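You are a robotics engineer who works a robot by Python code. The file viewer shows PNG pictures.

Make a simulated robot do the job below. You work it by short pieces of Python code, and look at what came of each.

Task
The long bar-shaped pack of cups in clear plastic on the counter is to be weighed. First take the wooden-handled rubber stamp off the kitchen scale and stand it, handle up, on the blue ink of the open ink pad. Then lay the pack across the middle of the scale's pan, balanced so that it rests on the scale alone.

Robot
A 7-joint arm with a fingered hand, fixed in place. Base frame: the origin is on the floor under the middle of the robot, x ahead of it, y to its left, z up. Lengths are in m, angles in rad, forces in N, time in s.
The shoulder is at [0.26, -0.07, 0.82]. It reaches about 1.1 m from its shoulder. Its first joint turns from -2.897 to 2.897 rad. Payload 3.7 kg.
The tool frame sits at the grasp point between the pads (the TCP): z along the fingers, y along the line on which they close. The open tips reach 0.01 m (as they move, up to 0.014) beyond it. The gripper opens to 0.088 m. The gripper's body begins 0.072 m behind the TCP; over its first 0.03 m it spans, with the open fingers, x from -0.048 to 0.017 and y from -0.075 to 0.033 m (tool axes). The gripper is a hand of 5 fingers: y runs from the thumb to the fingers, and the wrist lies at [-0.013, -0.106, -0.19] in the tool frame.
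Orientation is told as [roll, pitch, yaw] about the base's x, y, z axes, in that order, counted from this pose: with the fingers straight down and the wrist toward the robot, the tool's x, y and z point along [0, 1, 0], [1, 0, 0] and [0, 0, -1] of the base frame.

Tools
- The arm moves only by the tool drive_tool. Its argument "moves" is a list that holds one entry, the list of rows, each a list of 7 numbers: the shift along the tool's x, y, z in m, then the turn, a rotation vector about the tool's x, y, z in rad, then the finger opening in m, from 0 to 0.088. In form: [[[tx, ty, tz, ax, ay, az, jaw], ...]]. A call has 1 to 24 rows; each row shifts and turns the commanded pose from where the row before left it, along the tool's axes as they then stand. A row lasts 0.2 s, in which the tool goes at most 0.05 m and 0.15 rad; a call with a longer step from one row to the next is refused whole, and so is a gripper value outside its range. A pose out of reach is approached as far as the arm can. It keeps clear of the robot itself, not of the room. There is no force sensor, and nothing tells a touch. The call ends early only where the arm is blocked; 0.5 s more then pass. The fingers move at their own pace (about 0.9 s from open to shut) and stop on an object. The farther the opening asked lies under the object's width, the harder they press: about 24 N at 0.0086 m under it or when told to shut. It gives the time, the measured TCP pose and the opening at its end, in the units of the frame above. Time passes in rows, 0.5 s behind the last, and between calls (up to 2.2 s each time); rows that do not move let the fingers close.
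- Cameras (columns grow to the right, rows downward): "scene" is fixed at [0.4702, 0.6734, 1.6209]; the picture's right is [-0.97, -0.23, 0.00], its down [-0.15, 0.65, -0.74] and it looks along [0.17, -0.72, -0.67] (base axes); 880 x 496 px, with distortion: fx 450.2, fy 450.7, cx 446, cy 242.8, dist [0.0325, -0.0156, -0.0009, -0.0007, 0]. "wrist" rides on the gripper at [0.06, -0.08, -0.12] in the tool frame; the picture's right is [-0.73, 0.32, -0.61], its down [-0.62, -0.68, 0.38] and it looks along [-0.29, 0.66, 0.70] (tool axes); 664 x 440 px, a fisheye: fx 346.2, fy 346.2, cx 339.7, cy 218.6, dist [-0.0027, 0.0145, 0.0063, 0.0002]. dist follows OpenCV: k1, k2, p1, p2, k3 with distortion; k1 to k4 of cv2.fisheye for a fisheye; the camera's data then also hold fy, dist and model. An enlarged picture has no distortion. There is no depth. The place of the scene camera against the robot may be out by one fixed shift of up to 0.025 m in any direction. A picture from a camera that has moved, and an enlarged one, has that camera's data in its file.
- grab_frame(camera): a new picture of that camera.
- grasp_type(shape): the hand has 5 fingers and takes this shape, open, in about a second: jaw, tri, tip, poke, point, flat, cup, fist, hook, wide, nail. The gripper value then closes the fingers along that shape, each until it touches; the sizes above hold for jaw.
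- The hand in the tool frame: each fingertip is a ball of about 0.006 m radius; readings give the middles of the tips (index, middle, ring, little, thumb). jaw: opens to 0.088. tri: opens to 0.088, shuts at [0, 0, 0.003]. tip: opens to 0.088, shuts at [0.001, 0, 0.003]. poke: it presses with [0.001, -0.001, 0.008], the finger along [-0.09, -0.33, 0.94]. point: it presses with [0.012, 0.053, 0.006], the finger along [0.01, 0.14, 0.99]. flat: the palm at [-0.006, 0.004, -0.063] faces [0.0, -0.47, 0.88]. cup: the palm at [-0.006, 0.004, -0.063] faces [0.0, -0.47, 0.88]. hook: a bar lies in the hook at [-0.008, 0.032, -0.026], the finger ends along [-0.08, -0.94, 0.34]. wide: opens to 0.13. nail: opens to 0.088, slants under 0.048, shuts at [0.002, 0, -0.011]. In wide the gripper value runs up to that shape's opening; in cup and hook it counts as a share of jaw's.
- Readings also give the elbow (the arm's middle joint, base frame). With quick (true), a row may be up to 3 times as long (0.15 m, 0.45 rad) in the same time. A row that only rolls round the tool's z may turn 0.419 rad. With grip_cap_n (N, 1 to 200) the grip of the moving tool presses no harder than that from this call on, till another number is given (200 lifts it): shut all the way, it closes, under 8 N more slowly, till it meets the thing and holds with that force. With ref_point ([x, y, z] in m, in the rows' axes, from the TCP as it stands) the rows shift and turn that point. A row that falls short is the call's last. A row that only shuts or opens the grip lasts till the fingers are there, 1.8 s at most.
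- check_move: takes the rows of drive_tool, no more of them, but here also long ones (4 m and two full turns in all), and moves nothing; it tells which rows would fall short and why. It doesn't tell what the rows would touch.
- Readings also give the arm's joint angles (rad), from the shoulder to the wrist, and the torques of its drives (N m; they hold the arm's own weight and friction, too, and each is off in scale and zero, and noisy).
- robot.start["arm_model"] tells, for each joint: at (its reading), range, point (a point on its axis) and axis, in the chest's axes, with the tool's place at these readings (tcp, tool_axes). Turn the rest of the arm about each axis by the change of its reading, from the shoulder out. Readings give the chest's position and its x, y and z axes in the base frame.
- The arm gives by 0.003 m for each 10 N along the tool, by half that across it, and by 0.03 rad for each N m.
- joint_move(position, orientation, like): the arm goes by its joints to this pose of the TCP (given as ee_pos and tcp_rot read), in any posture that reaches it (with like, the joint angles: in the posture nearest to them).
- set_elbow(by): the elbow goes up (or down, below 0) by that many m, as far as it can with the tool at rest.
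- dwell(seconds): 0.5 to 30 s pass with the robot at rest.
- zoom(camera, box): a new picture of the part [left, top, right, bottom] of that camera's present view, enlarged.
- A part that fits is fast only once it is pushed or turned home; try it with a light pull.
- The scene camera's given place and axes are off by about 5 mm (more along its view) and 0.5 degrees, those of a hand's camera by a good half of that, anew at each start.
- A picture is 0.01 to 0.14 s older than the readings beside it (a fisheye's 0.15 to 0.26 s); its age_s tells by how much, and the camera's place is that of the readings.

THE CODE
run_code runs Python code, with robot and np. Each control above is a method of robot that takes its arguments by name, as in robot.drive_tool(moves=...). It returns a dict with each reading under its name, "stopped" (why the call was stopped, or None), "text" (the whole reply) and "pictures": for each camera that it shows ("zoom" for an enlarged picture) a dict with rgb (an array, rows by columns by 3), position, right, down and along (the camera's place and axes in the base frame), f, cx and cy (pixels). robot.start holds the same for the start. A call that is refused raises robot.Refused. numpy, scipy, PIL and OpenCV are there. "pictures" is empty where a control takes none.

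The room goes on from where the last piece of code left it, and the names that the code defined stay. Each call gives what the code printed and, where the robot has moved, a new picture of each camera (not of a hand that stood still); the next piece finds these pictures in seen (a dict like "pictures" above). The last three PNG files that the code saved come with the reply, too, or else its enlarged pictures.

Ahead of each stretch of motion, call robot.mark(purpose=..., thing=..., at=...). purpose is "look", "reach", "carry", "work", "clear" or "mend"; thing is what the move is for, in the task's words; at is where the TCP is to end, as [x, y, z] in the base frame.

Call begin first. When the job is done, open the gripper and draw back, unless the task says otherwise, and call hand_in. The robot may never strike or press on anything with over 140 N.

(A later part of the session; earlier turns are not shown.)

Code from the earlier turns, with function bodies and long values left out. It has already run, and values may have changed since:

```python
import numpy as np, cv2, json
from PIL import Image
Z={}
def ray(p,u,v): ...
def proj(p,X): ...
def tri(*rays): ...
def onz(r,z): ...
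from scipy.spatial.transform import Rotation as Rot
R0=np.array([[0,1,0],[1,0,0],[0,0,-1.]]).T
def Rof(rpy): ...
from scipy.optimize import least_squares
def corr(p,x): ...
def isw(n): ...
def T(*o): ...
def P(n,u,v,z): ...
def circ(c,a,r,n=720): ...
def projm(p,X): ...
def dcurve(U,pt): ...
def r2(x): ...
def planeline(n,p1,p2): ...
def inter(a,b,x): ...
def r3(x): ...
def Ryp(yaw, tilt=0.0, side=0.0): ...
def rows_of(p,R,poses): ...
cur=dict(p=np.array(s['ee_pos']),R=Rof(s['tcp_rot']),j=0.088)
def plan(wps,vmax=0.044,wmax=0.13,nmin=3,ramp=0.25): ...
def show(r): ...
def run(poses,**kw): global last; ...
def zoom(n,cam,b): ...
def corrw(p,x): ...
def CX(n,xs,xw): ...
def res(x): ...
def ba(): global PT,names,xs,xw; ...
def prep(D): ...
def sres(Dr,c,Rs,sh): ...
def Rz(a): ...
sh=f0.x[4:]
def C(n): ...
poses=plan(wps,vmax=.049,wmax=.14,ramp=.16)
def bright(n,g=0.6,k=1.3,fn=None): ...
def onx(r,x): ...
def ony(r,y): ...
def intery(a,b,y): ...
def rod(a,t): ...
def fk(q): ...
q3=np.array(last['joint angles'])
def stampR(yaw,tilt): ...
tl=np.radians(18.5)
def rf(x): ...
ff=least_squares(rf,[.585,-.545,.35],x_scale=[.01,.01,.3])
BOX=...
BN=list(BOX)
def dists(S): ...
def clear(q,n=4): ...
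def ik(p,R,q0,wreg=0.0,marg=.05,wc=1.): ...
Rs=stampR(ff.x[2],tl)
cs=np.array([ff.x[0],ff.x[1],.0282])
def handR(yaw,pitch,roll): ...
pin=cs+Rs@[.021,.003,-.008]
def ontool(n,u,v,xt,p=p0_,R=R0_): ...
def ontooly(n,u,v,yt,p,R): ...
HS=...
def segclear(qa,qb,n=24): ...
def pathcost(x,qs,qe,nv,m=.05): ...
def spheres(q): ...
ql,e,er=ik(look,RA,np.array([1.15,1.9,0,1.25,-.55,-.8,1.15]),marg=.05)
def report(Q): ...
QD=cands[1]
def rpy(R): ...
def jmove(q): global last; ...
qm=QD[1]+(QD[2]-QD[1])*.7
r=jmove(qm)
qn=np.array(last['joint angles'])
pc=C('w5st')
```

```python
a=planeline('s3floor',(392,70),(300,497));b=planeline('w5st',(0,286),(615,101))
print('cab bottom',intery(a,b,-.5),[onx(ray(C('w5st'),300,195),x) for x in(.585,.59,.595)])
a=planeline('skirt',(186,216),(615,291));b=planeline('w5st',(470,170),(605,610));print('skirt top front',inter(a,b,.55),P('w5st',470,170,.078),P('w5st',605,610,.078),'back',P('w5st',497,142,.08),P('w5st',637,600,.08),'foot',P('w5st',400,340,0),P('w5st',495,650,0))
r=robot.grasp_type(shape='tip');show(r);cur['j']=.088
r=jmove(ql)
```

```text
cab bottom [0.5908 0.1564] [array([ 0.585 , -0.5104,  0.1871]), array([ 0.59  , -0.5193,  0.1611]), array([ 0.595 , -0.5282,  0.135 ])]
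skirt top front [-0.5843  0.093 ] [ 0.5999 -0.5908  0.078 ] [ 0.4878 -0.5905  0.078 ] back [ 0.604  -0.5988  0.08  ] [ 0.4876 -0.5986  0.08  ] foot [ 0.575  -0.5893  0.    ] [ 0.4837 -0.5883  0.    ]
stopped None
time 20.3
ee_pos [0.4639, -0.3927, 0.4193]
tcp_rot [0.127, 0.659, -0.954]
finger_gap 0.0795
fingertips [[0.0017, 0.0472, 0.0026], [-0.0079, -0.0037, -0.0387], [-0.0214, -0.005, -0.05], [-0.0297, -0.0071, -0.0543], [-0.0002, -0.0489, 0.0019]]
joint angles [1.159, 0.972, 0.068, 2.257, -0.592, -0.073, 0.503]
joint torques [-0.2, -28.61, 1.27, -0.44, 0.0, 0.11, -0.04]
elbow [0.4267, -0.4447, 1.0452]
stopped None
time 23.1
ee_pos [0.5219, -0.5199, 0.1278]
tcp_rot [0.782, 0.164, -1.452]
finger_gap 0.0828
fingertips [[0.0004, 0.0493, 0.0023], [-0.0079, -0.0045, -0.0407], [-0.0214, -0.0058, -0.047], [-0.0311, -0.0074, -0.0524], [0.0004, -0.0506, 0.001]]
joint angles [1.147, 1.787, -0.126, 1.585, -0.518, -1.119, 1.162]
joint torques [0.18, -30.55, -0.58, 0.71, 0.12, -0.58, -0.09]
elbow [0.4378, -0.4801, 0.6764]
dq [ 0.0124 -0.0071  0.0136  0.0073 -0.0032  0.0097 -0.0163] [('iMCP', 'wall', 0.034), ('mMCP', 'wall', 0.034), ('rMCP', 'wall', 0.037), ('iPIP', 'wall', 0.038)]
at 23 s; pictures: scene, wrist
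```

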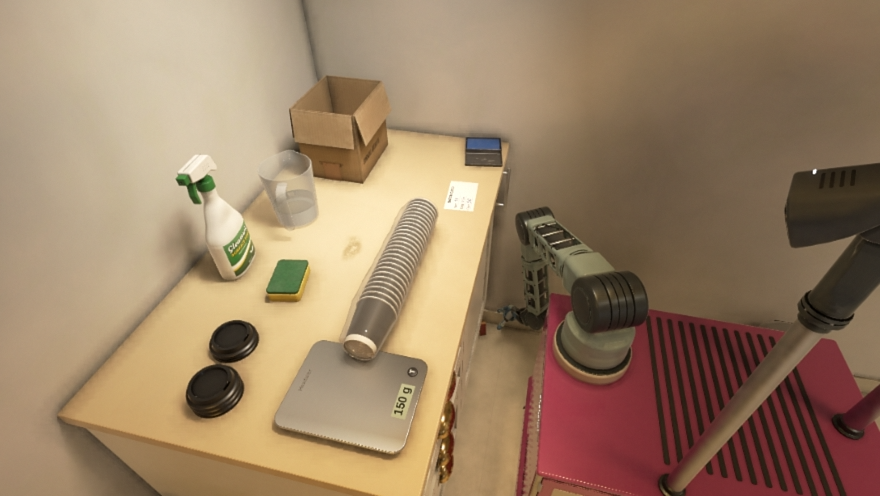

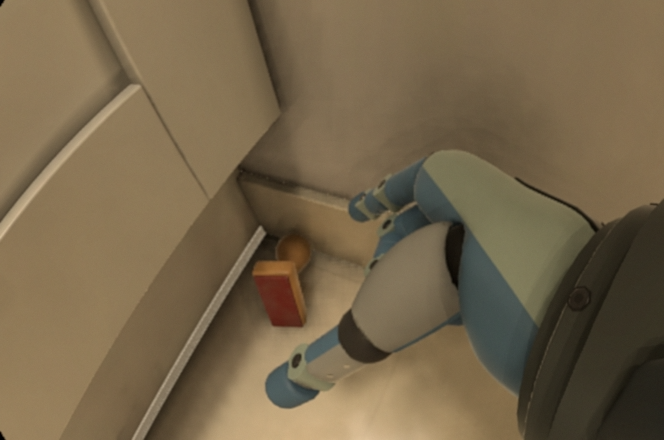

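```python
Z['w6']=seen['wrist'];T6=(np.array(last['ee_pos']),Rof(last['tcp_rot']))
zoom('w6st','wrist',[228,222,338,332]);bright('w6st')
zoom('w6wide','wrist',[150,90,420,360]);bright('w6wide')
zoom('s6','scene',[465,290,555,345]);bright('s6')
pc=C('w6st')
print([proj(pc,cs+Rs@[sx*.0285,sy*.0127,-.016]) for sx,sy in((1,1),(-1,1),(-1,-1),(1,-1))])
for t in last['fingertips']: X=T6[0]+T6[1]@np.array(t);print(X,proj(C('s6'),X),proj(C('w6wide'),X),proj(C('w6'),X))
```

```text
w6st {'f': 1937.7, 'cx': 673.4, 'cy': -19.2}
w6wide {'f': 721.1, 'cx': 476.0, 'cy': 314.3}
s6 {'f': 4078.8, 'cx': -139.3, 'cy': -426.6}
[array([374.9714, 302.8178]), array([454.5312, 593.9699]), array([280.7888, 593.4604]), array([179.1608, 306.2739])]
[ 0.5295 -0.5678  0.1184] [340.8278 200.1062] [519.1524 307.1682] [360.3919 215.1802]
[ 0.4878 -0.5233  0.1515] [424.5715 243.7558] [623.5338 448.1726] [408.7991 281.3007]
[ 0.4736 -0.5229  0.1468] [454.7726 256.5907] [700.2598 489.0521] [442.2493 298.5105]
[ 0.4628 -0.5221  0.1441] [477.9934 265.8834] [760.5464 521.3768] [466.8067 311.1011]
[ 0.517  -0.4701  0.1356] [341.7189 346.7357] [358.6668 696.5397] [288.2468 386.2206]
at 23 s; pictures: w6st_b.png, w6wide_b.png, s6_b.png
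```

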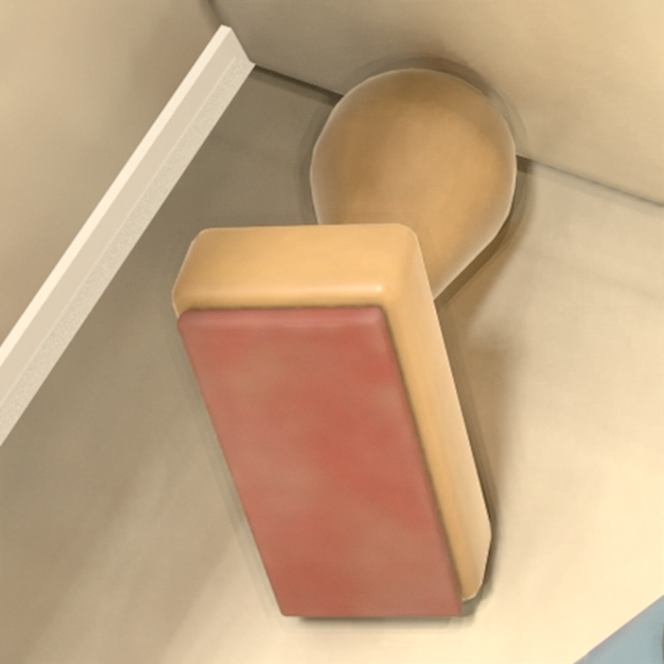

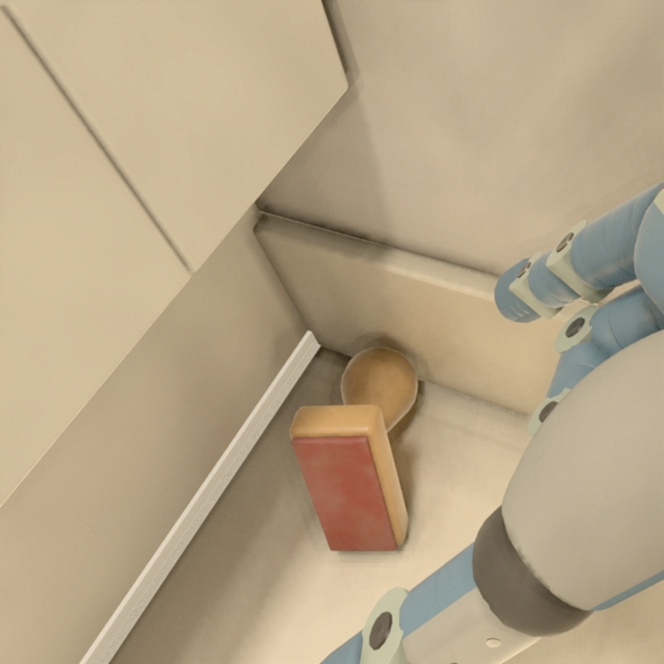

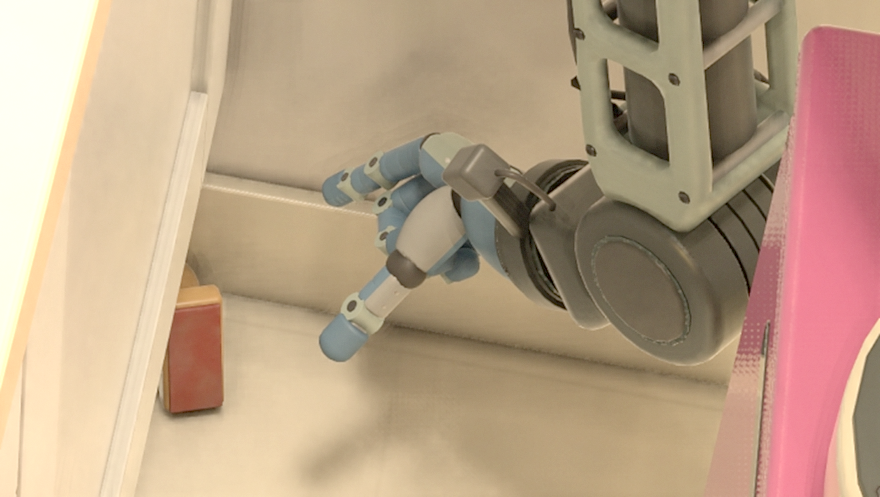

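```python
D6=dict(box={'w6st':[(205,229),(300,226),(400,224),(418,245),(445,345),(470,440),(491,535),(482,585),(185,260),(174,297)]},
knob={'w6st':[(311,170),(330,115),(370,80),(420,68),(470,85),(505,120),(516,165)]},neck={})
rub6=[(1,1,(385,320)),(-1,1,(459,616)),(-1,-1,(282,616)),(1,-1,(179,322))]
def fit6(cam,floor):
    Dr={k:[ray(cam,*p) for n,ps in v.items() for p in ps] for k,v in D6.items()}
    def f(x):
        Rs_=stampR(x[3],x[4])@Rot.from_rotvec([0,0,x[5]]).as_matrix();c=x[:3]
        o=list(sres(Dr,c,Rs_,sh))
        for sx,sy,uv in rub6:o+=list((proj(cam,c+Rs_@[sx*x[6],sy*x[7],-.016])-uv)/8)
        o+=[(c[2]-.0282)*1000*floor,x[5]*30,(x[4]-tl)*30]
        return o
    s_=least_squares(f,[*cs,ff.x[2],tl,0,.0285,.0127],x_scale=[.01]*3+[.3]*3+[.01]*2)
    x=s_.x;Rs_=stampR(x[3],x[4]);pn=x[:3]+Rs_@[.021,.003,-.008]
    print(x[:3],np.degrees(x[3:6]),x[6:],round(np.sqrt(np.mean(s_.fun**2)),3),'pin',pn);return x
for cam in (Z['w6st'],C('w6st')):
    for fl in(0,2): x6=fit6(cam,fl)
for cam in (Z['w6wide'],C('w6wide')):
    print('foot',onz(ray(cam,325,348),0),onz(ray(cam,525,413),0),'top front',onz(ray(cam,380,268),.078),onz(ray(cam,490,300),.078),'back',onz(ray(cam,265,210),.08),onz(ray(cam,490,270),.08))
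    print('door corner',onx(ray(cam,347,87),.59),onx(ray(cam,0,508),.59),'plinth strip',onz(ray(cam,320,347),0),onz(ray(cam,108,664),0))
    print([proj(cam,T6[0]+T6[1]@np.array(last['fingertips'][i])) for i in(0,4)])
zoom('w6it','wrist',[335,185,385,235]);zoom('w6tt','wrist',[258,355,318,415])
for n,i in(('w6it',0),('w6tt',4)):print([proj(c_,T6[0]+T6[1]@np.array(last['fingertips'][i])) for c_ in(Z[n],C(n))])
```

```text
[ 0.5892 -0.5385  0.0307] [22.318  18.0105  0.4401] [0.0285 0.0128] 0.172 pin [ 0.586  -0.5386  0.0531]
[ 0.5904 -0.5394  0.0283] [22.1778 17.7192  0.2602] [0.0289 0.0129] 0.238 pin [ 0.5872 -0.5394  0.0507]
[ 0.5889 -0.5377  0.0335] [22.4204 18.2398  0.3756] [0.0285 0.0128] 0.164 pin [ 0.5857 -0.5379  0.0559]
[ 0.5915 -0.5396  0.0284] [22.1214 17.6325 -0.0059] [0.0293 0.0131] 0.386 pin [ 0.5883 -0.5396  0.0508]
foot [ 0.6489 -0.5933  0.    ] [ 0.5485 -0.5946  0.    ] top front [ 0.597  -0.5929  0.078 ] [ 0.5538 -0.5926  0.078 ] back [ 0.6542 -0.6029  0.08  ] [ 0.5582 -0.6031  0.08  ]
door corner [ 0.59   -0.5982  0.1518] [ 0.59   -0.4697  0.1509] plinth strip [ 0.6515 -0.593   0.    ] [ 0.6517 -0.4452  0.    ]
[array([517.7047, 301.3911]), array([353.5934, 695.1088])]
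foot [ 0.6502 -0.5934  0.    ] [ 0.5489 -0.595   0.    ] top front [ 0.5986 -0.594   0.078 ] [ 0.5549 -0.5939  0.078 ] back [ 0.6565 -0.6039  0.08  ] [ 0.5594 -0.6045  0.08  ]
door corner [ 0.59   -0.5976  0.1546] [ 0.59   -0.4693  0.154 ] plinth strip [ 0.6528 -0.593   0.    ] [ 0.6531 -0.4439  0.    ]
[array([519.1524, 307.1682]), array([358.6668, 696.5397])]
w6it {'f': 2477.0, 'cx': 185.2, 'cy': 393.8}
w6tt {'f': 2477.0, 'cx': 748.5, 'cy': -989.0}
[array([328.457 , 349.4576]), array([333.4297, 369.302 ])]
[array([328.0295, 319.0894]), array([345.457 , 324.0047])]
at 23 s; pictures: 062_zoom.png, 063_zoom.png
```

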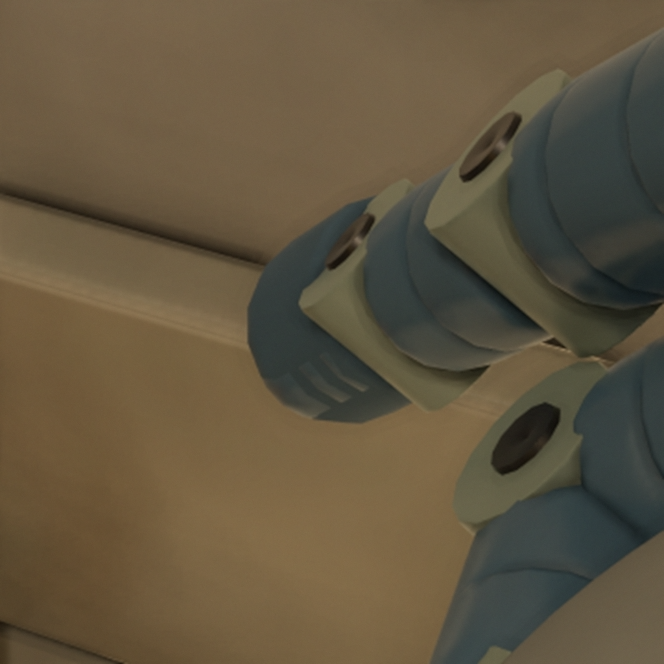

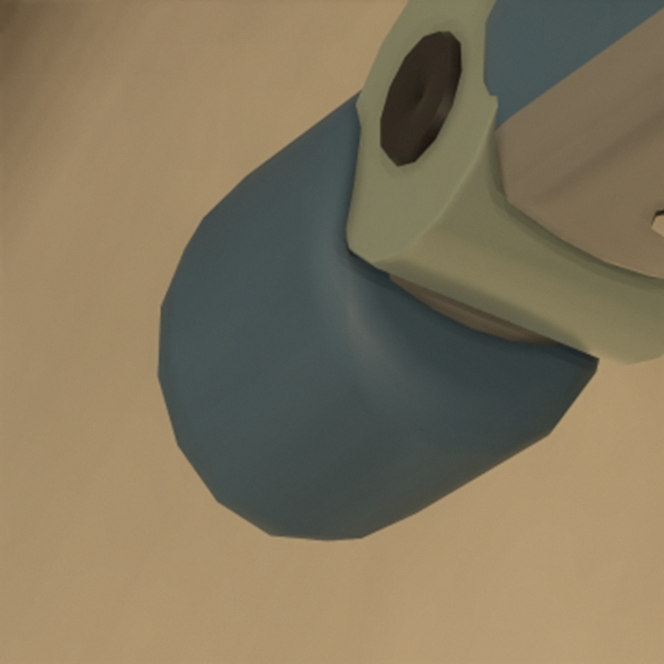

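```python
BOX['cab']=([.588,-.7,.15],[1.2,.45,.87]);BOX['plinth']=([.652,-.7,0],[1.2,.45,.15]);BOX['skirt']=([-2,-1,0],[2,-.593,.08]);BOX['wall']=([-2,-1,0],[2,-.603,3])
BL=np.array([BOX[k][0] for k in BN]);BH=np.array([BOX[k][1] for k in BN])
def sim(q,poses,sub=4):
    q=np.array(q,float);out=[]
    for p,R,_ in poses:
        for it in range(sub*3):
            P_,R_,pts,axs=fk(q)
            e=np.r_[p-P_,Rot.from_matrix(R@R_.T).as_rotvec()]
            J=np.vstack([np.cross(axs,P_-pts).T,axs.T])
            dq=np.linalg.pinv(J)@e;q=q+dq*min(1,.04/max(1e-9,np.abs(dq).max()))
        out.append(q.copy())
    return out
print(sim([0.965,-0.358,1.681,1.892,-0.23,0.593,0.867],poses)[-1],q3)
pin=np.array([.5868,-.539,.0515]);RA2=handR(9,10,43)
pg=pin-RA2[:,2]*.003
cur['j']=.088
posesA=plan([(np.array([.553,-.5385,.086]),RA2,.046),(pg,RA2,.04)],vmax=.022)
qs_=sim(last['joint angles'],posesA)
for q_,p_ in zip(qs_,posesA):print(p_[0],round(p_[2],3),q_.round(2),clear(q_,3))
print(robot.check_move(moves=[rows_of(cur['p'],cur['R'],posesA)])['text'])
```

```text
[ 1.183   0.1001  0.5072  1.8262 -0.8801  0.899   1.3802] [ 1.114  0.093  0.429  1.817 -0.855  0.902  1.358]
[ 0.5264 -0.5244  0.121 ] 0.078 [ 1.14  1.8  -0.13  1.55 -0.53 -1.09  1.17] [('iMCP', 'wall', 0.027), ('mMCP', 'wall', 0.028), ('rMCP', 'wall', 0.03)]
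[ 0.5373 -0.5329  0.1056] 0.06 [ 1.13  1.83 -0.13  1.48 -0.54 -1.04  1.19] [('iMCP', 'wall', 0.018), ('mMCP', 'wall', 0.018), ('rMCP', 'wall', 0.02)]
[ 0.5496 -0.538   0.09  ] 0.048 [ 1.12  1.86 -0.12  1.41 -0.54 -0.99  1.21] [('iMCP', 'wall', 0.012), ('mMCP', 'wall', 0.012), ('rMCP', 'wall', 0.014)]
[ 0.5633 -0.5392  0.0746] 0.043 [ 1.1   1.89 -0.11  1.34 -0.53 -0.95  1.22] [('iMCP', 'wall', 0.011), ('mMCP', 'wall', 0.011), ('iPIP', 'skirt', 0.012)]
[ 0.578  -0.5396  0.06  ] 0.04 [ 1.09  1.92 -0.1   1.28 -0.53 -0.92  1.22] [('iPIP', 'skirt', 0.006), ('rMCP', 'skirt', 0.007), ('lMCP', 'skirt', 0.008)]
[ 0.5848 -0.5397  0.0537] 0.04 [ 1.08  1.94 -0.09  1.25 -0.52 -0.9   1.23] [('rMCP', 'skirt', 0.003), ('iPIP', 'skirt', 0.006), ('lMCP', 'skirt', 0.008)]
every row is in reach
fingertips at the last pose, as now bent (base frame): [[0.594, -0.587, 0.044], [0.552, -0.545, 0.078], [0.538, -0.545, 0.074], [0.527, -0.545, 0.071], [0.578, -0.49, 0.062]]
at 23 s; pictures: scene, wrist
```

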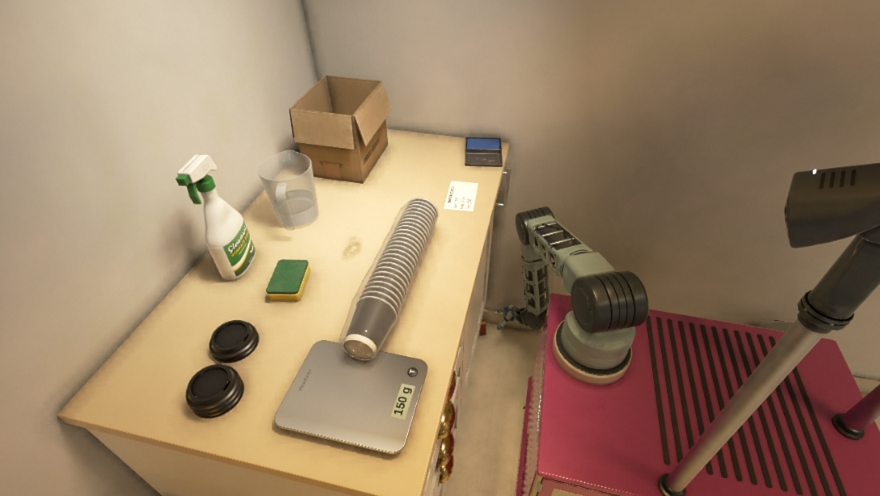

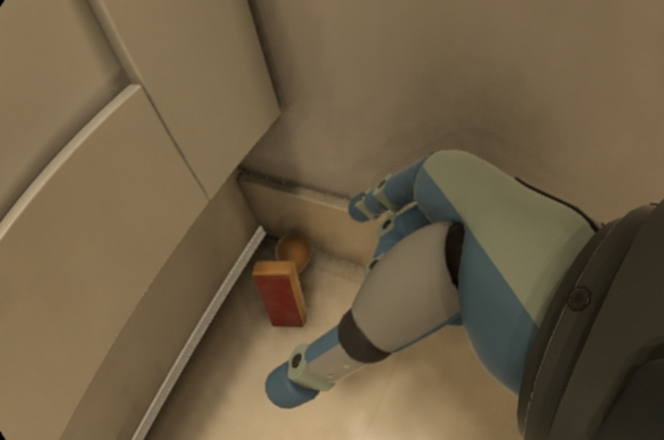

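```python
RA2=handR(8,9,43);pg=pin-RA2[:,2]*.003
posesA=plan([(np.array([.553,-.538,.086]),RA2,.042),(pg,RA2,.04)],vmax=.02)
posesA=[(p,R,j) for (p,R,_),j in zip(posesA,[.06,.04]+[.04]*10)]
robot.mark(purpose='mend',thing='wooden-handled rubber stamp',at=list(map(float,pg)))
r=run(posesA)
zoom('w7','wrist',[240,190,400,350]);bright('w7')
zoom('s7','scene',[465,300,535,345]);bright('s7')
```

```text
stopped None
time 24.9
ee_pos [0.5842, -0.5386, 0.0523]
tcp_rot [0.751, 0.158, -1.436]
finger_gap 0.0399
fingertips [[0.0002, 0.0261, 0.0027], [-0.008, -0.003, -0.0402], [-0.0205, -0.0061, -0.0458], [-0.0311, -0.0074, -0.0524], [0.0007, -0.0275, 0.0035]]
joint angles [1.087, 1.939, -0.077, 1.258, -0.485, -0.92, 1.19]
joint torques [0.69, -29.76, -0.52, -1.25, 0.11, -0.72, -0.09]
elbow [0.4535, -0.4457, 0.6128]
rows 7 err [-0.0006  0.001  -0.0014] [ 0.001  -0.0004 -0.0049]
w7 {'f': 1336.5, 'cx': 416.6, 'cy': 114.2}
s7 {'f': 4986.8, 'cx': -157.9, 'cy': -632.4}
at 25 s; pictures: scene, wrist, w7_b.png, s7_b.png
```

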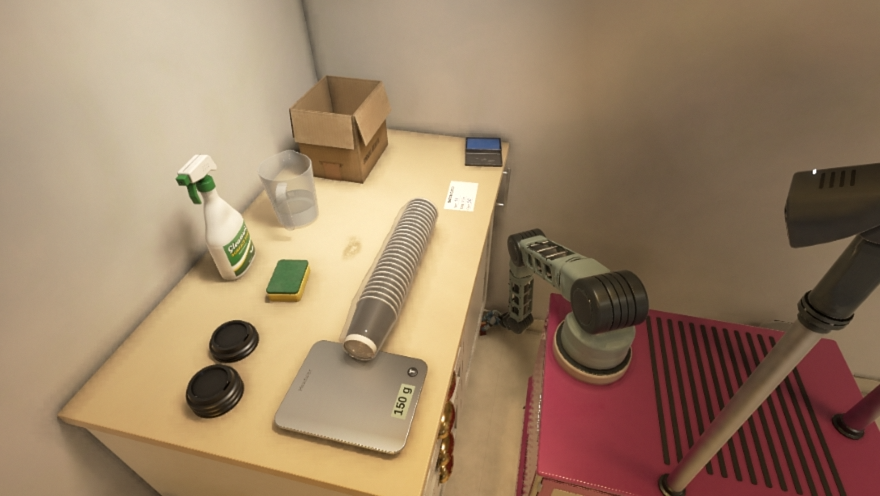

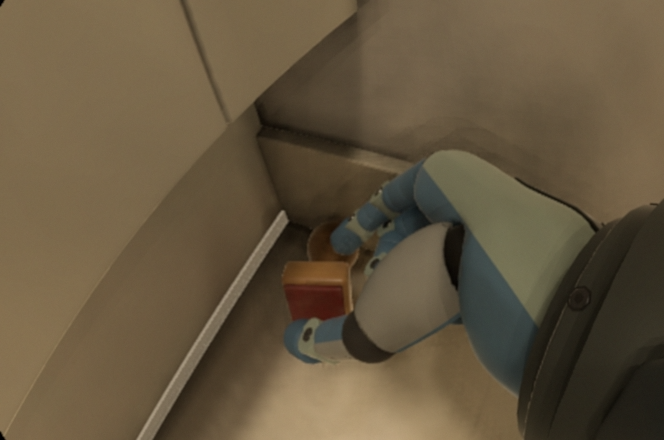

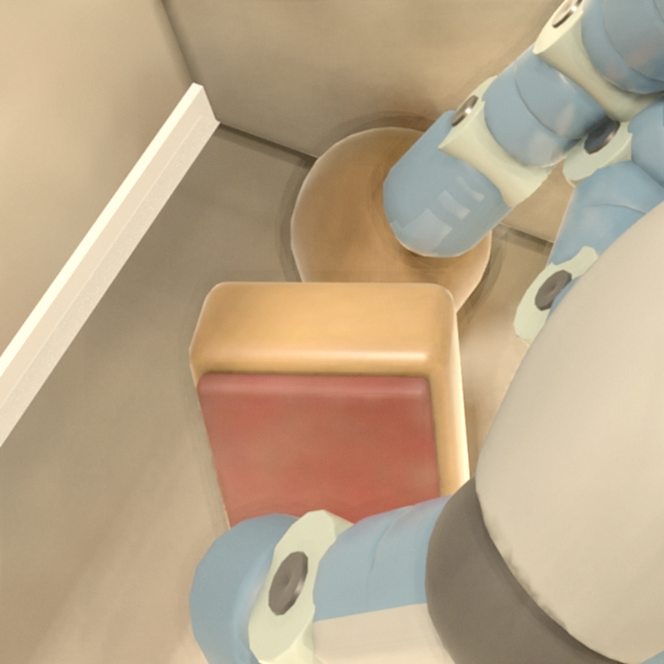

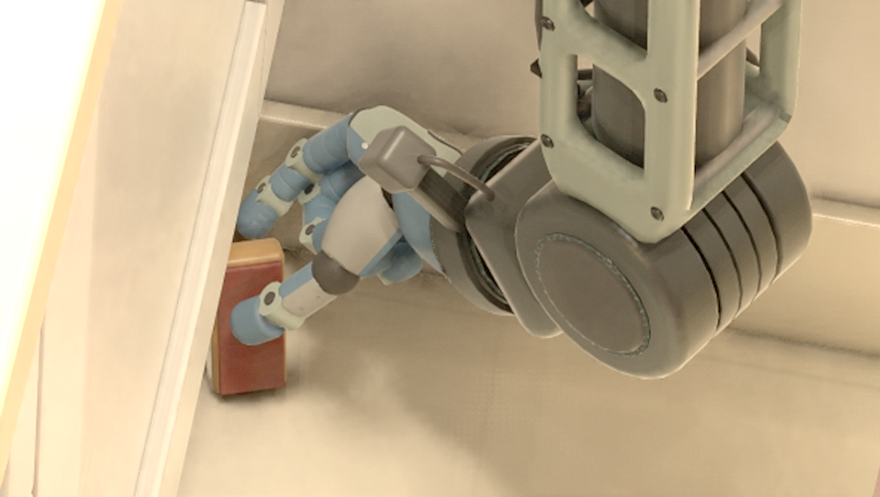

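```python
T7=(np.array(last['ee_pos']),Rof(last['tcp_rot']))
D6=dict(box={'w7':[(218,283),(330,282),(440,284),(456,305),(463,400),(469,470),(200,320),(190,360)]},knob={'w7':[(292,225),(310,170),(350,137),(390,127),(490,250)]},neck={})
rub6=[(1,1,(431,392)),(1,-1,(198,390))]
x7=fit6(Z['w7'],.5)
Rs7=stampR(x7[3],x7[4])
for nm,t in(('index',last['fingertips'][0]),('thumb',last['fingertips'][4]),('index shut',[0,.014,.003]),('thumb shut',[0,-.014,.003])):
    X=T7[0]+T7[1]@np.array(t);print(nm,Rs7.T@(X-x7[:3]),proj(Z['w7'],X),proj(C('s7'),X))
```

```text
[ 0.5912 -0.5372  0.028 ] [22.5562 18.0466  0.178 ] [0.0282 0.0128] 0.104 pin [ 0.588  -0.5374  0.0505]
index [0.0248 0.0116 0.0169] [442.4014 218.368 ] [262.2162 233.3426]
thumb [ 0.0168 -0.0029 -0.0341] [271.7881 599.5125] [257.2221 329.0807]
index shut [0.0227 0.0085 0.0054] [411.4666 292.0689] [261.4429 255.1694]
thumb shut [ 0.0186  0.0014 -0.0214] [327.8597 488.7442] [260.0913 304.9931]
at 25 s; pictures: none, as the robot has not moved
```

```python
pg2=cur['p']+RA2[:,2]*.004+RA2[:,1]*(-.001)
r=run([(pg2,RA2,.04),(pg2,RA2,.04),(pg2,RA2,0.)],grip_cap_n=14)
zoom('w8','wrist',[240,190,400,350]);bright('w8')
zoom('s8','scene',[465,300,535,345]);bright('s8')
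```

```text
stopped None
time 27.4
ee_pos [0.5874, -0.5364, 0.0497]
tcp_rot [0.751, 0.158, -1.436]
finger_gap 0.0116
fingertips [[0.0046, 0.0081, 0.0029], [-0.0072, -0.004, -0.0457], [-0.0213, -0.0061, -0.051], [-0.0296, -0.0066, -0.0558], [-0.0039, -0.0148, 0.0017]]
joint angles [1.084, 1.944, -0.073, 1.251, -0.48, -0.916, 1.189]
joint torques [0.32, -30.32, -0.48, -1.36, 0.27, -0.52, -0.12]
elbow [0.4527, -0.4422, 0.6097]
rows 3 err [ 0.0001  0.0014 -0.0012] [ 0.001  -0.0004 -0.0049]
w8 {'f': 1336.5, 'cx': 416.6, 'cy': 114.2}
s8 {'f': 4986.8, 'cx': -157.9, 'cy': -632.4}
at 27 s; pictures: scene, wrist, w8_b.png, s8_b.png
```

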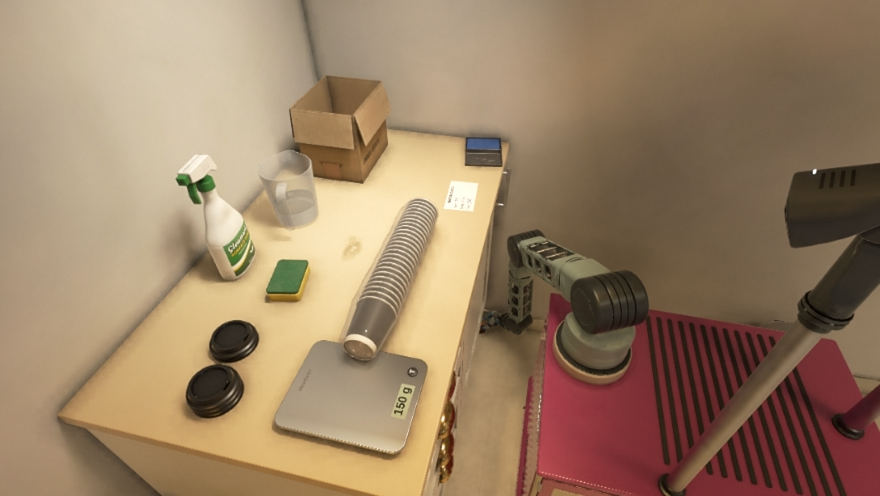

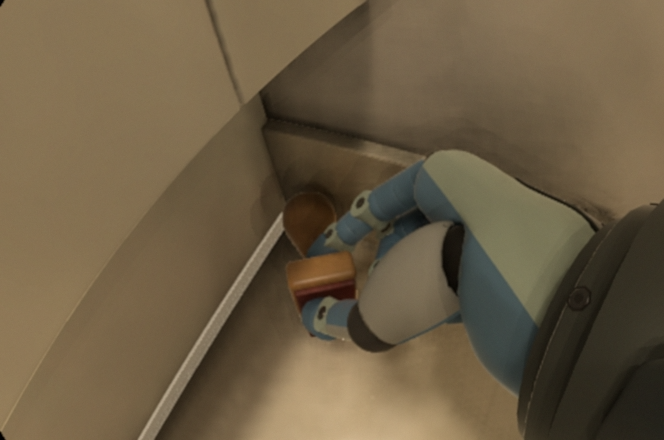

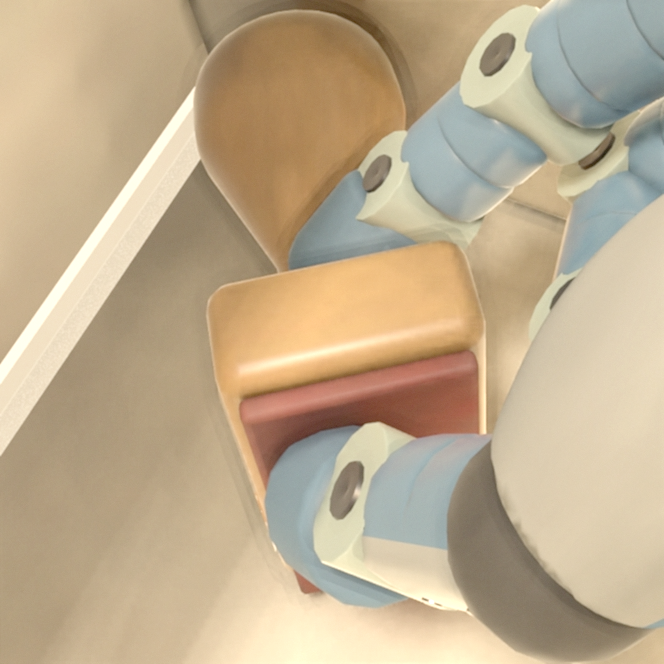

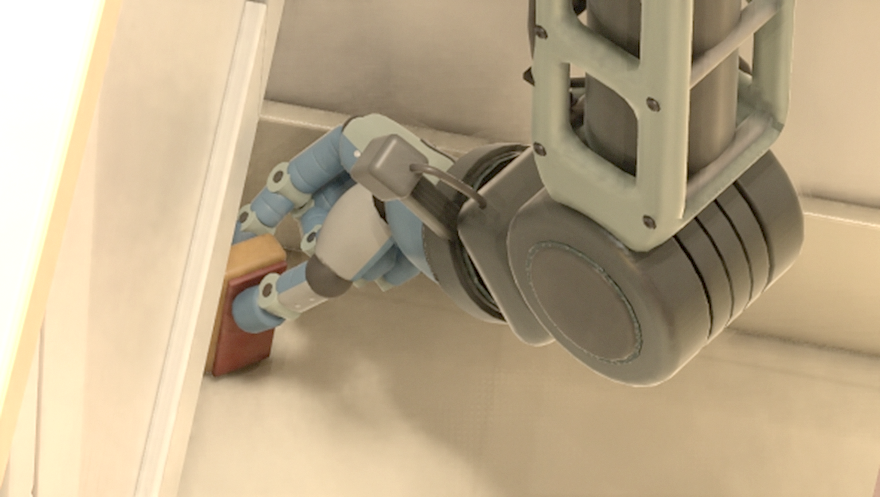

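```python
pout=np.array([.53,-.505,.095])
poses=[(cur['p'],RA2,0.)]+plan([(cur['p']+[-.008,.008,.01],RA2,0.),(pout,RA2,0.)],vmax=.02)
robot.mark(purpose='mend',thing='wooden-handled rubber stamp',at=list(map(float,pout)))
r=run(poses,grip_cap_n=6)
zoom('w9','wrist',[240,170,420,350]);bright('w9')
zoom('s9','scene',[465,295,545,345]);bright('s9')
```

```text
stopped None
time 29.1
ee_pos [0.5299, -0.5065, 0.0949]
tcp_rot [0.748, 0.158, -1.431]
finger_gap 0.0117
fingertips [[-0.0003, 0.0102, 0.0033], [-0.0072, -0.0019, -0.0486], [-0.0207, -0.0038, -0.0556], [-0.0306, -0.0039, -0.0591], [0.0032, -0.0147, 0.0037]]
joint angles [1.115, 1.852, -0.12, 1.513, -0.487, -1.089, 1.136]
joint torques [0.08, -29.45, -0.59, 0.5, -0.02, -0.7, 0.01]
elbow [0.4488, -0.4631, 0.6509]
rows 6 err [-0.0001 -0.0015 -0.0001] [0.0006 0.0026 0.0006]
w9 {'f': 1185.2, 'cx': 369.5, 'cy': 174.3}
s9 {'f': 4487.4, 'cx': -147.5, 'cy': -519.2}
at 29 s; pictures: scene, wrist, w9_b.png, s9_b.png
```

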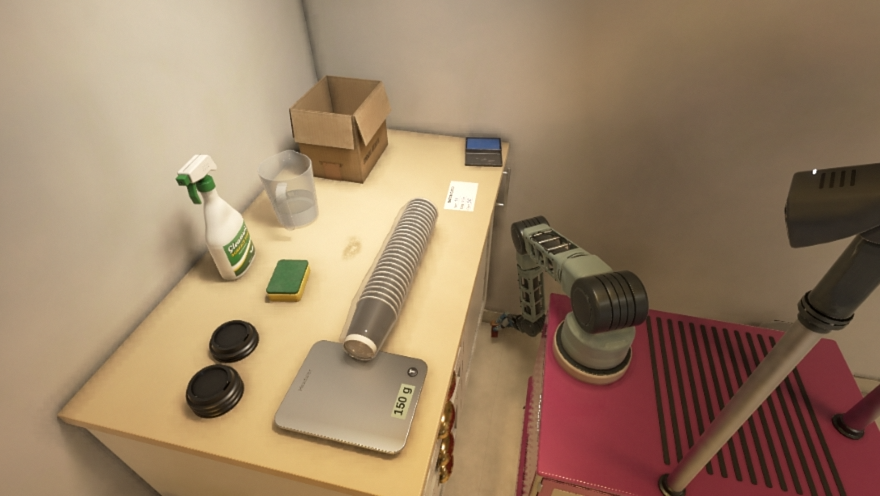

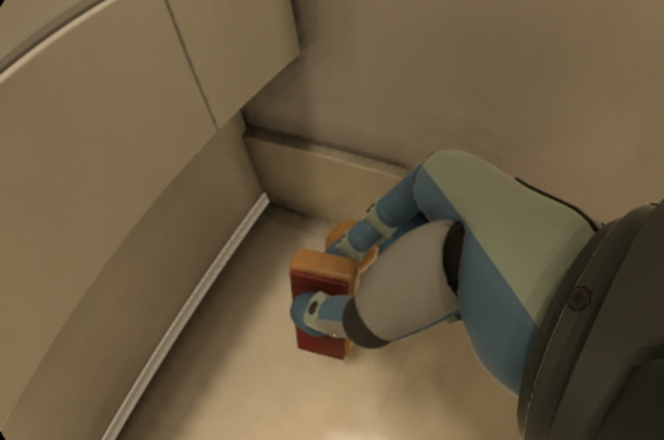

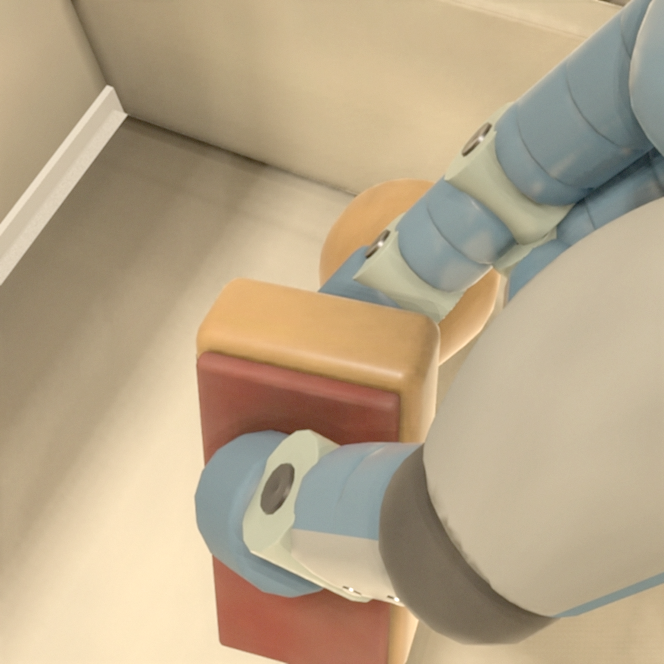

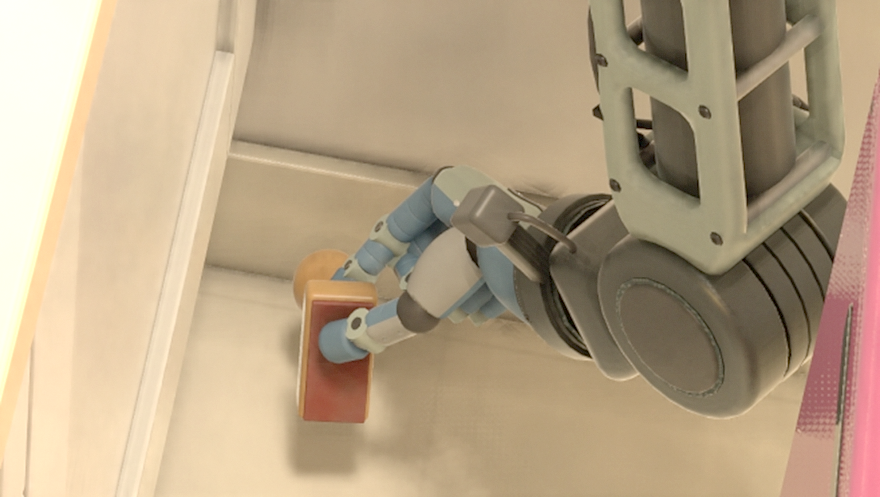

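```python
r=robot.dwell(seconds=2.5);last=r;show(r)
zoom('w10','wrist',[240,170,420,350])
a=cv2.cvtColor(Z['w9']['rgb'],cv2.COLOR_RGB2GRAY);b=cv2.cvtColor(Z['w10']['rgb'],cv2.COLOR_RGB2GRAY)
a=np.clip(a*(120/a.mean()),0,255).astype(np.uint8);b=np.clip(b*(120/b.mean()),0,255).astype(np.uint8)
Image.fromarray(np.dstack([a,b,b])).save('diff.png')
```

```text
stopped None
time 31.6
ee_pos [0.53, -0.5065, 0.0949]
tcp_rot [0.749, 0.158, -1.432]
finger_gap 0.0116
fingertips [[0.001, 0.0102, 0.0025], [-0.0072, -0.0019, -0.0486], [-0.0207, -0.0038, -0.0556], [-0.0306, -0.0039, -0.0591], [0.0016, -0.015, 0.0036]]
joint angles [1.115, 1.852, -0.12, 1.513, -0.487, -1.089, 1.138]
joint torques [-0.13, -29.89, -0.61, 0.4, 0.0, -0.72, -0.07]
elbow [0.4488, -0.4631, 0.6509]
w10 {'f': 1185.2, 'cx': 369.5, 'cy': 174.3}
at 32 s; pictures: scene, wrist, diff.png
```

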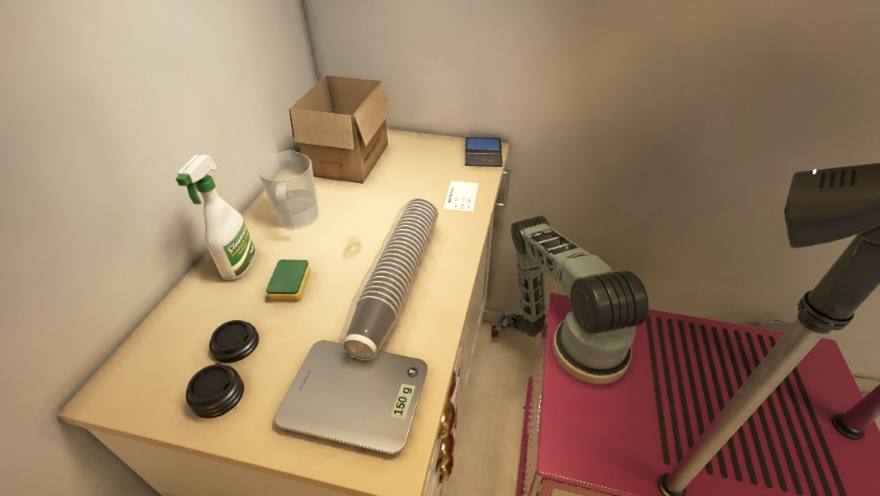

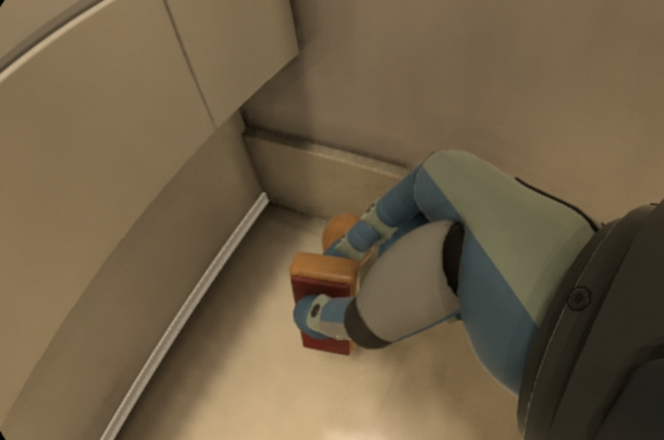

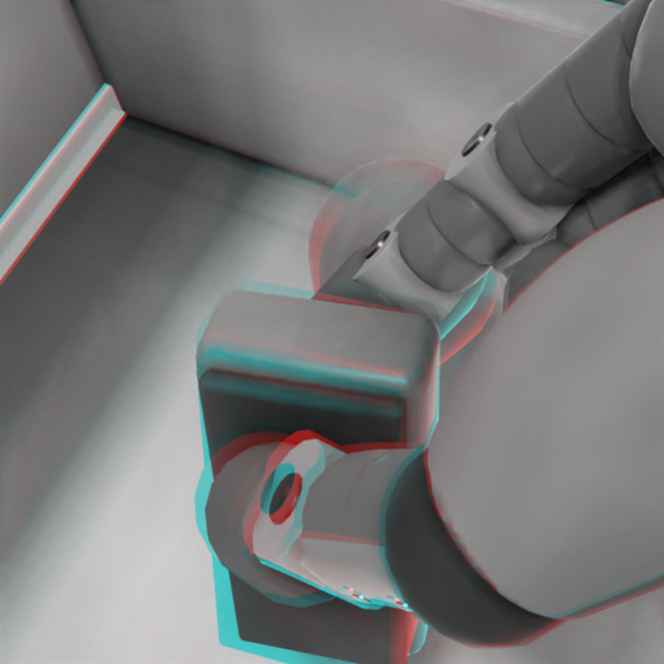

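```python
bright('w10');zoom('s10','scene',[478,305,528,345]);bright('s10')
print('card',[P('card',u,v,.9) for u,v in[(365,131),(590,151)]],'lid',[P('pad',u,v,.9) for u,v in[(295,325),(563,332)]])
zoom('sbox','scene',[280,60,420,200])
```

```text
s10 {'f': 5611.4, 'cx': -270.0, 'cy': -773.8}
card [array([ 0.693 , -0.3524,  0.9   ]), array([ 0.6171, -0.3571,  0.9   ])] lid [array([ 0.6705, -0.4363,  0.9   ]), array([ 0.563 , -0.4547,  0.9   ])]
sbox {'f': 1611.2, 'cx': 781.5, 'cy': 649.3}
at 32 s; pictures: w10_b.png, s10_b.png
```

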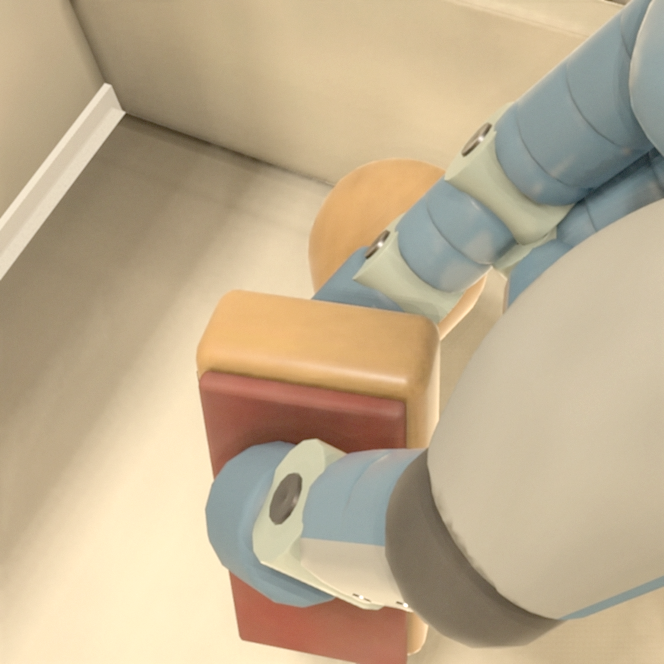

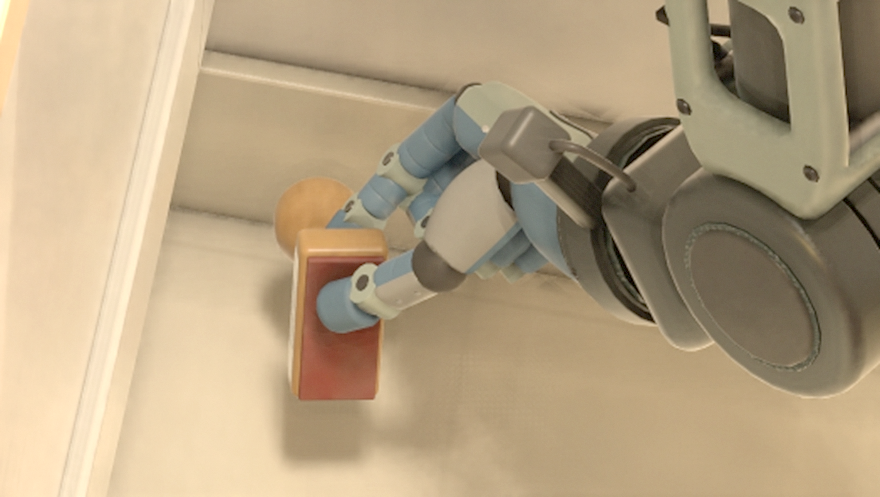

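```python
def fitheld(cam,box,knob,rub,c0,Rs0,neck=[],verbose=True):
    Dr=dict(box=[ray(cam,*p) for p in box],knob=[ray(cam,*p) for p in knob],neck=[ray(cam,*p) for p in neck])
    def f(x):
        Rs_=Rot.from_rotvec(x[3:]).as_matrix()@Rs0;c=x[:3]
        o=list(sres(Dr,c,Rs_,sh))
        for sx,sy,uv in rub:o+=list((proj(cam,c+Rs_@[sx*.0284,sy*.0128,-.016])-uv)/8)
        return o
    s_=least_squares(f,np.r_[c0,0,0,0],x_scale=[.01]*3+[.3]*3)
    if verbose:print('rms',np.sqrt(np.mean(s_.fun**2)))
    return s_.x[:3],Rot.from_rotvec(s_.x[3:]).as_matrix()@Rs0
pT,RT=np.array(last['ee_pos']),Rof(last['tcp_rot'])
c10,R10=fitheld(Z['w10'],[(235,290),(310,299),(420,315),(437,330),(439,400),(210,320),(197,360),(426,640)],[(309,240),(325,195),(360,167),(400,158),(435,165),(465,310)],[(1,1,(404,405)),(1,-1,(200,380)),(-1,-1,(240,641)),(-1,1,(405,664))],pT+[0,-.008,-.018],stampR(.15,.15))
cT=RT.T@(c10-pT);RsT=RT.T@R10
print(c10,R10,cT,RsT)
for i in(0,4):print(RsT.T@(np.array(last['fingertips'][i])-cT))
HS.update({'sk':(*(cT+RsT@[0,0,.044]),.017),'sb':(*(cT+RsT@[-.018,0,-.008]),.02)});HN=list(HS);HP=np.array([HS[k] for k in HN])
BOX['box']=([.895,-.53,.9],[1.1,-.26,1.08]);BOX['jug']=([.96,-.19,.9],[1.11,-.02,1.06]);BOX['scale']=([.598,.235,.9],[.817,.405,.922])
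BN=list(BOX);BL=np.array([BOX[k][0] for k in BN]);BH=np.array([BOX[k][1] for k in BN])
def setdown(cxy,ang):   # handle toward angle ang (deg from +x)
    Rs_=stampR(np.radians(ang+90),np.radians(18));c=np.array([*cxy,.9+.0285])
    R=Rs_@RsT.T;return c-R@cT,R,c,Rs_
def regrip(c,Rs_,lam=54,hh=.014):
    u,w,h=Rs_.T;d=np.array([h[0],h[1],0]);d/=np.linalg.norm(d);l=np.radians(lam)
    z=-(np.sin(l)*d+np.cos(l)*np.array([0,0,1.]));y=np.cross(d,[0,0,1.]);x=np.cross(y,z)
    R=np.array([x,y,z]).T;return c+hh*h-z*.003,R
for cxy,ang in[((.66,-.39),0),((.66,-.385),10),((.72,-.36),15),((.72,-.34),25),((.65,-.39),5)]:
    p,R,c,Rs_=setdown(cxy,ang);q,e,er=ik(p,R,np.array([.9,.1,.2,1.9,-.5,1.,0.]),wc=.3)
    print(cxy,ang,p,q.round(2),round(e,4),[c_ for c_ in clear(q,6) if c_[0] not in('sk','sb')])
    p2,R2=regrip(c,Rs_);q2,e,er=ik(p2,R2,np.array([.7,.3,.2,1.7,-.5,1.7,1.]),wc=.3)
    print('    ',p2,q2.round(2),round(e,4),[c_ for c_ in clear(q2,9) if c_[0] not in('sk','sb')])
```

```text
rms 0.303873323520222
[ 0.5329 -0.5074  0.0735] [[ 0.0583 -0.9652  0.255 ]
 [-0.2751 -0.2611 -0.9253]
 [ 0.9596 -0.0162 -0.2807]] [-0.0122  0.0046  0.0172] [[ 0.6898 -0.724   0.0044]
 [ 0.126   0.126   0.984 ]
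 [-0.713  -0.6782  0.1782]]
[0.0203 0.0011 0.0029]
[ 0.0167 -0.0032 -0.0217]
(0.66, -0.39) 0 [ 0.659  -0.3923  0.9499] [ 1.36  0.27  0.46  1.82  0.73  1.23 -0.78] 0.0 [('lPIP', 'pad', 0.022)]
     [ 0.6757 -0.39    0.9259] [ 0.5   0.42  0.18  1.71 -0.96  1.71  1.15] 0.0 [('iDIP', 'pad', 0.004), ('itip', 'pad', 0.007), ('iPIP', 'pad', 0.011), ('itip', 'top', 0.014), ('ttip', 'top', 0.015), ('iDIP', 'top', 0.017)]
(0.66, -0.385) 10 [ 0.6594 -0.3874  0.9499] [ 1.39  0.33  0.56  1.76  0.64  1.31 -0.82] 0.0 [('wrist', 'wall', 0.021), ('lPIP', 'pad', 0.022)]
     [ 0.6755 -0.3823  0.9259] [ 0.51  0.37  0.23  1.8  -1.05  1.61  1.11] 0.0 [('iDIP', 'pad', 0.012), ('itip', 'top', 0.014), ('itip', 'pad', 0.015), ('ttip', 'top', 0.015), ('iDIP', 'top', 0.017), ('iPIP', 'pad', 0.02)]
(0.72, -0.36) 15 [ 0.7197 -0.3624  0.9499] [ 1.35  0.43  0.7   1.67  0.55  1.27 -0.71] 0.0 [('itip', 'top', 0.036), ('lPIP', 'top', 0.039)]
     [ 0.7352 -0.3559  0.9259] [ 0.64  0.48  0.54  1.69 -1.14  1.74  1.13] 0.0 [('wrist', 'box', 0.009), ('itip', 'top', 0.014), ('ttip', 'top', 0.015), ('iDIP', 'top', 0.017), ('cam', 'top', 0.02), ('t2', 'top', 0.022)]
(0.72, -0.34) 25 [ 0.7201 -0.3425  0.9499] [ 1.17  0.41  0.52  1.64  0.58  1.4  -0.84] 0.0 [('itip', 'top', 0.036), ('lPIP', 'top', 0.039)]
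     [ 0.7343 -0.3333  0.9259] [ 0.75  0.45  0.74  1.8  -1.24  1.7   1.13] 0.0 [('itip', 'top', 0.014), ('ttip', 'top', 0.015), ('wrist', 'pack', 0.015), ('iDIP', 'top', 0.017), ('cam', 'top', 0.02), ('t2', 'top', 0.022), ('iPIP', 'top', 0.026)]
(0.65, -0.39) 5 [ 0.6492 -0.3923  0.9499] [ 1.45  0.31  0.57  1.8   0.67  1.27 -0.8 ] 0.0 [('lPIP', 'pad', 0.022), ('wrist', 'wall', 0.023)]
     [ 0.6657 -0.3886  0.9259] [ 0.51  0.38  0.2   1.78 -1.01  1.64  1.13] 0.0 [('iDIP', 'pad', 0.006), ('itip', 'pad', 0.009), ('iPIP', 'pad', 0.012), ('itip', 'top', 0.014), ('ttip', 'top', 0.015), ('iDIP', 'top', 0.017)]
at 32 s; pictures: none, as the robot has not moved
```

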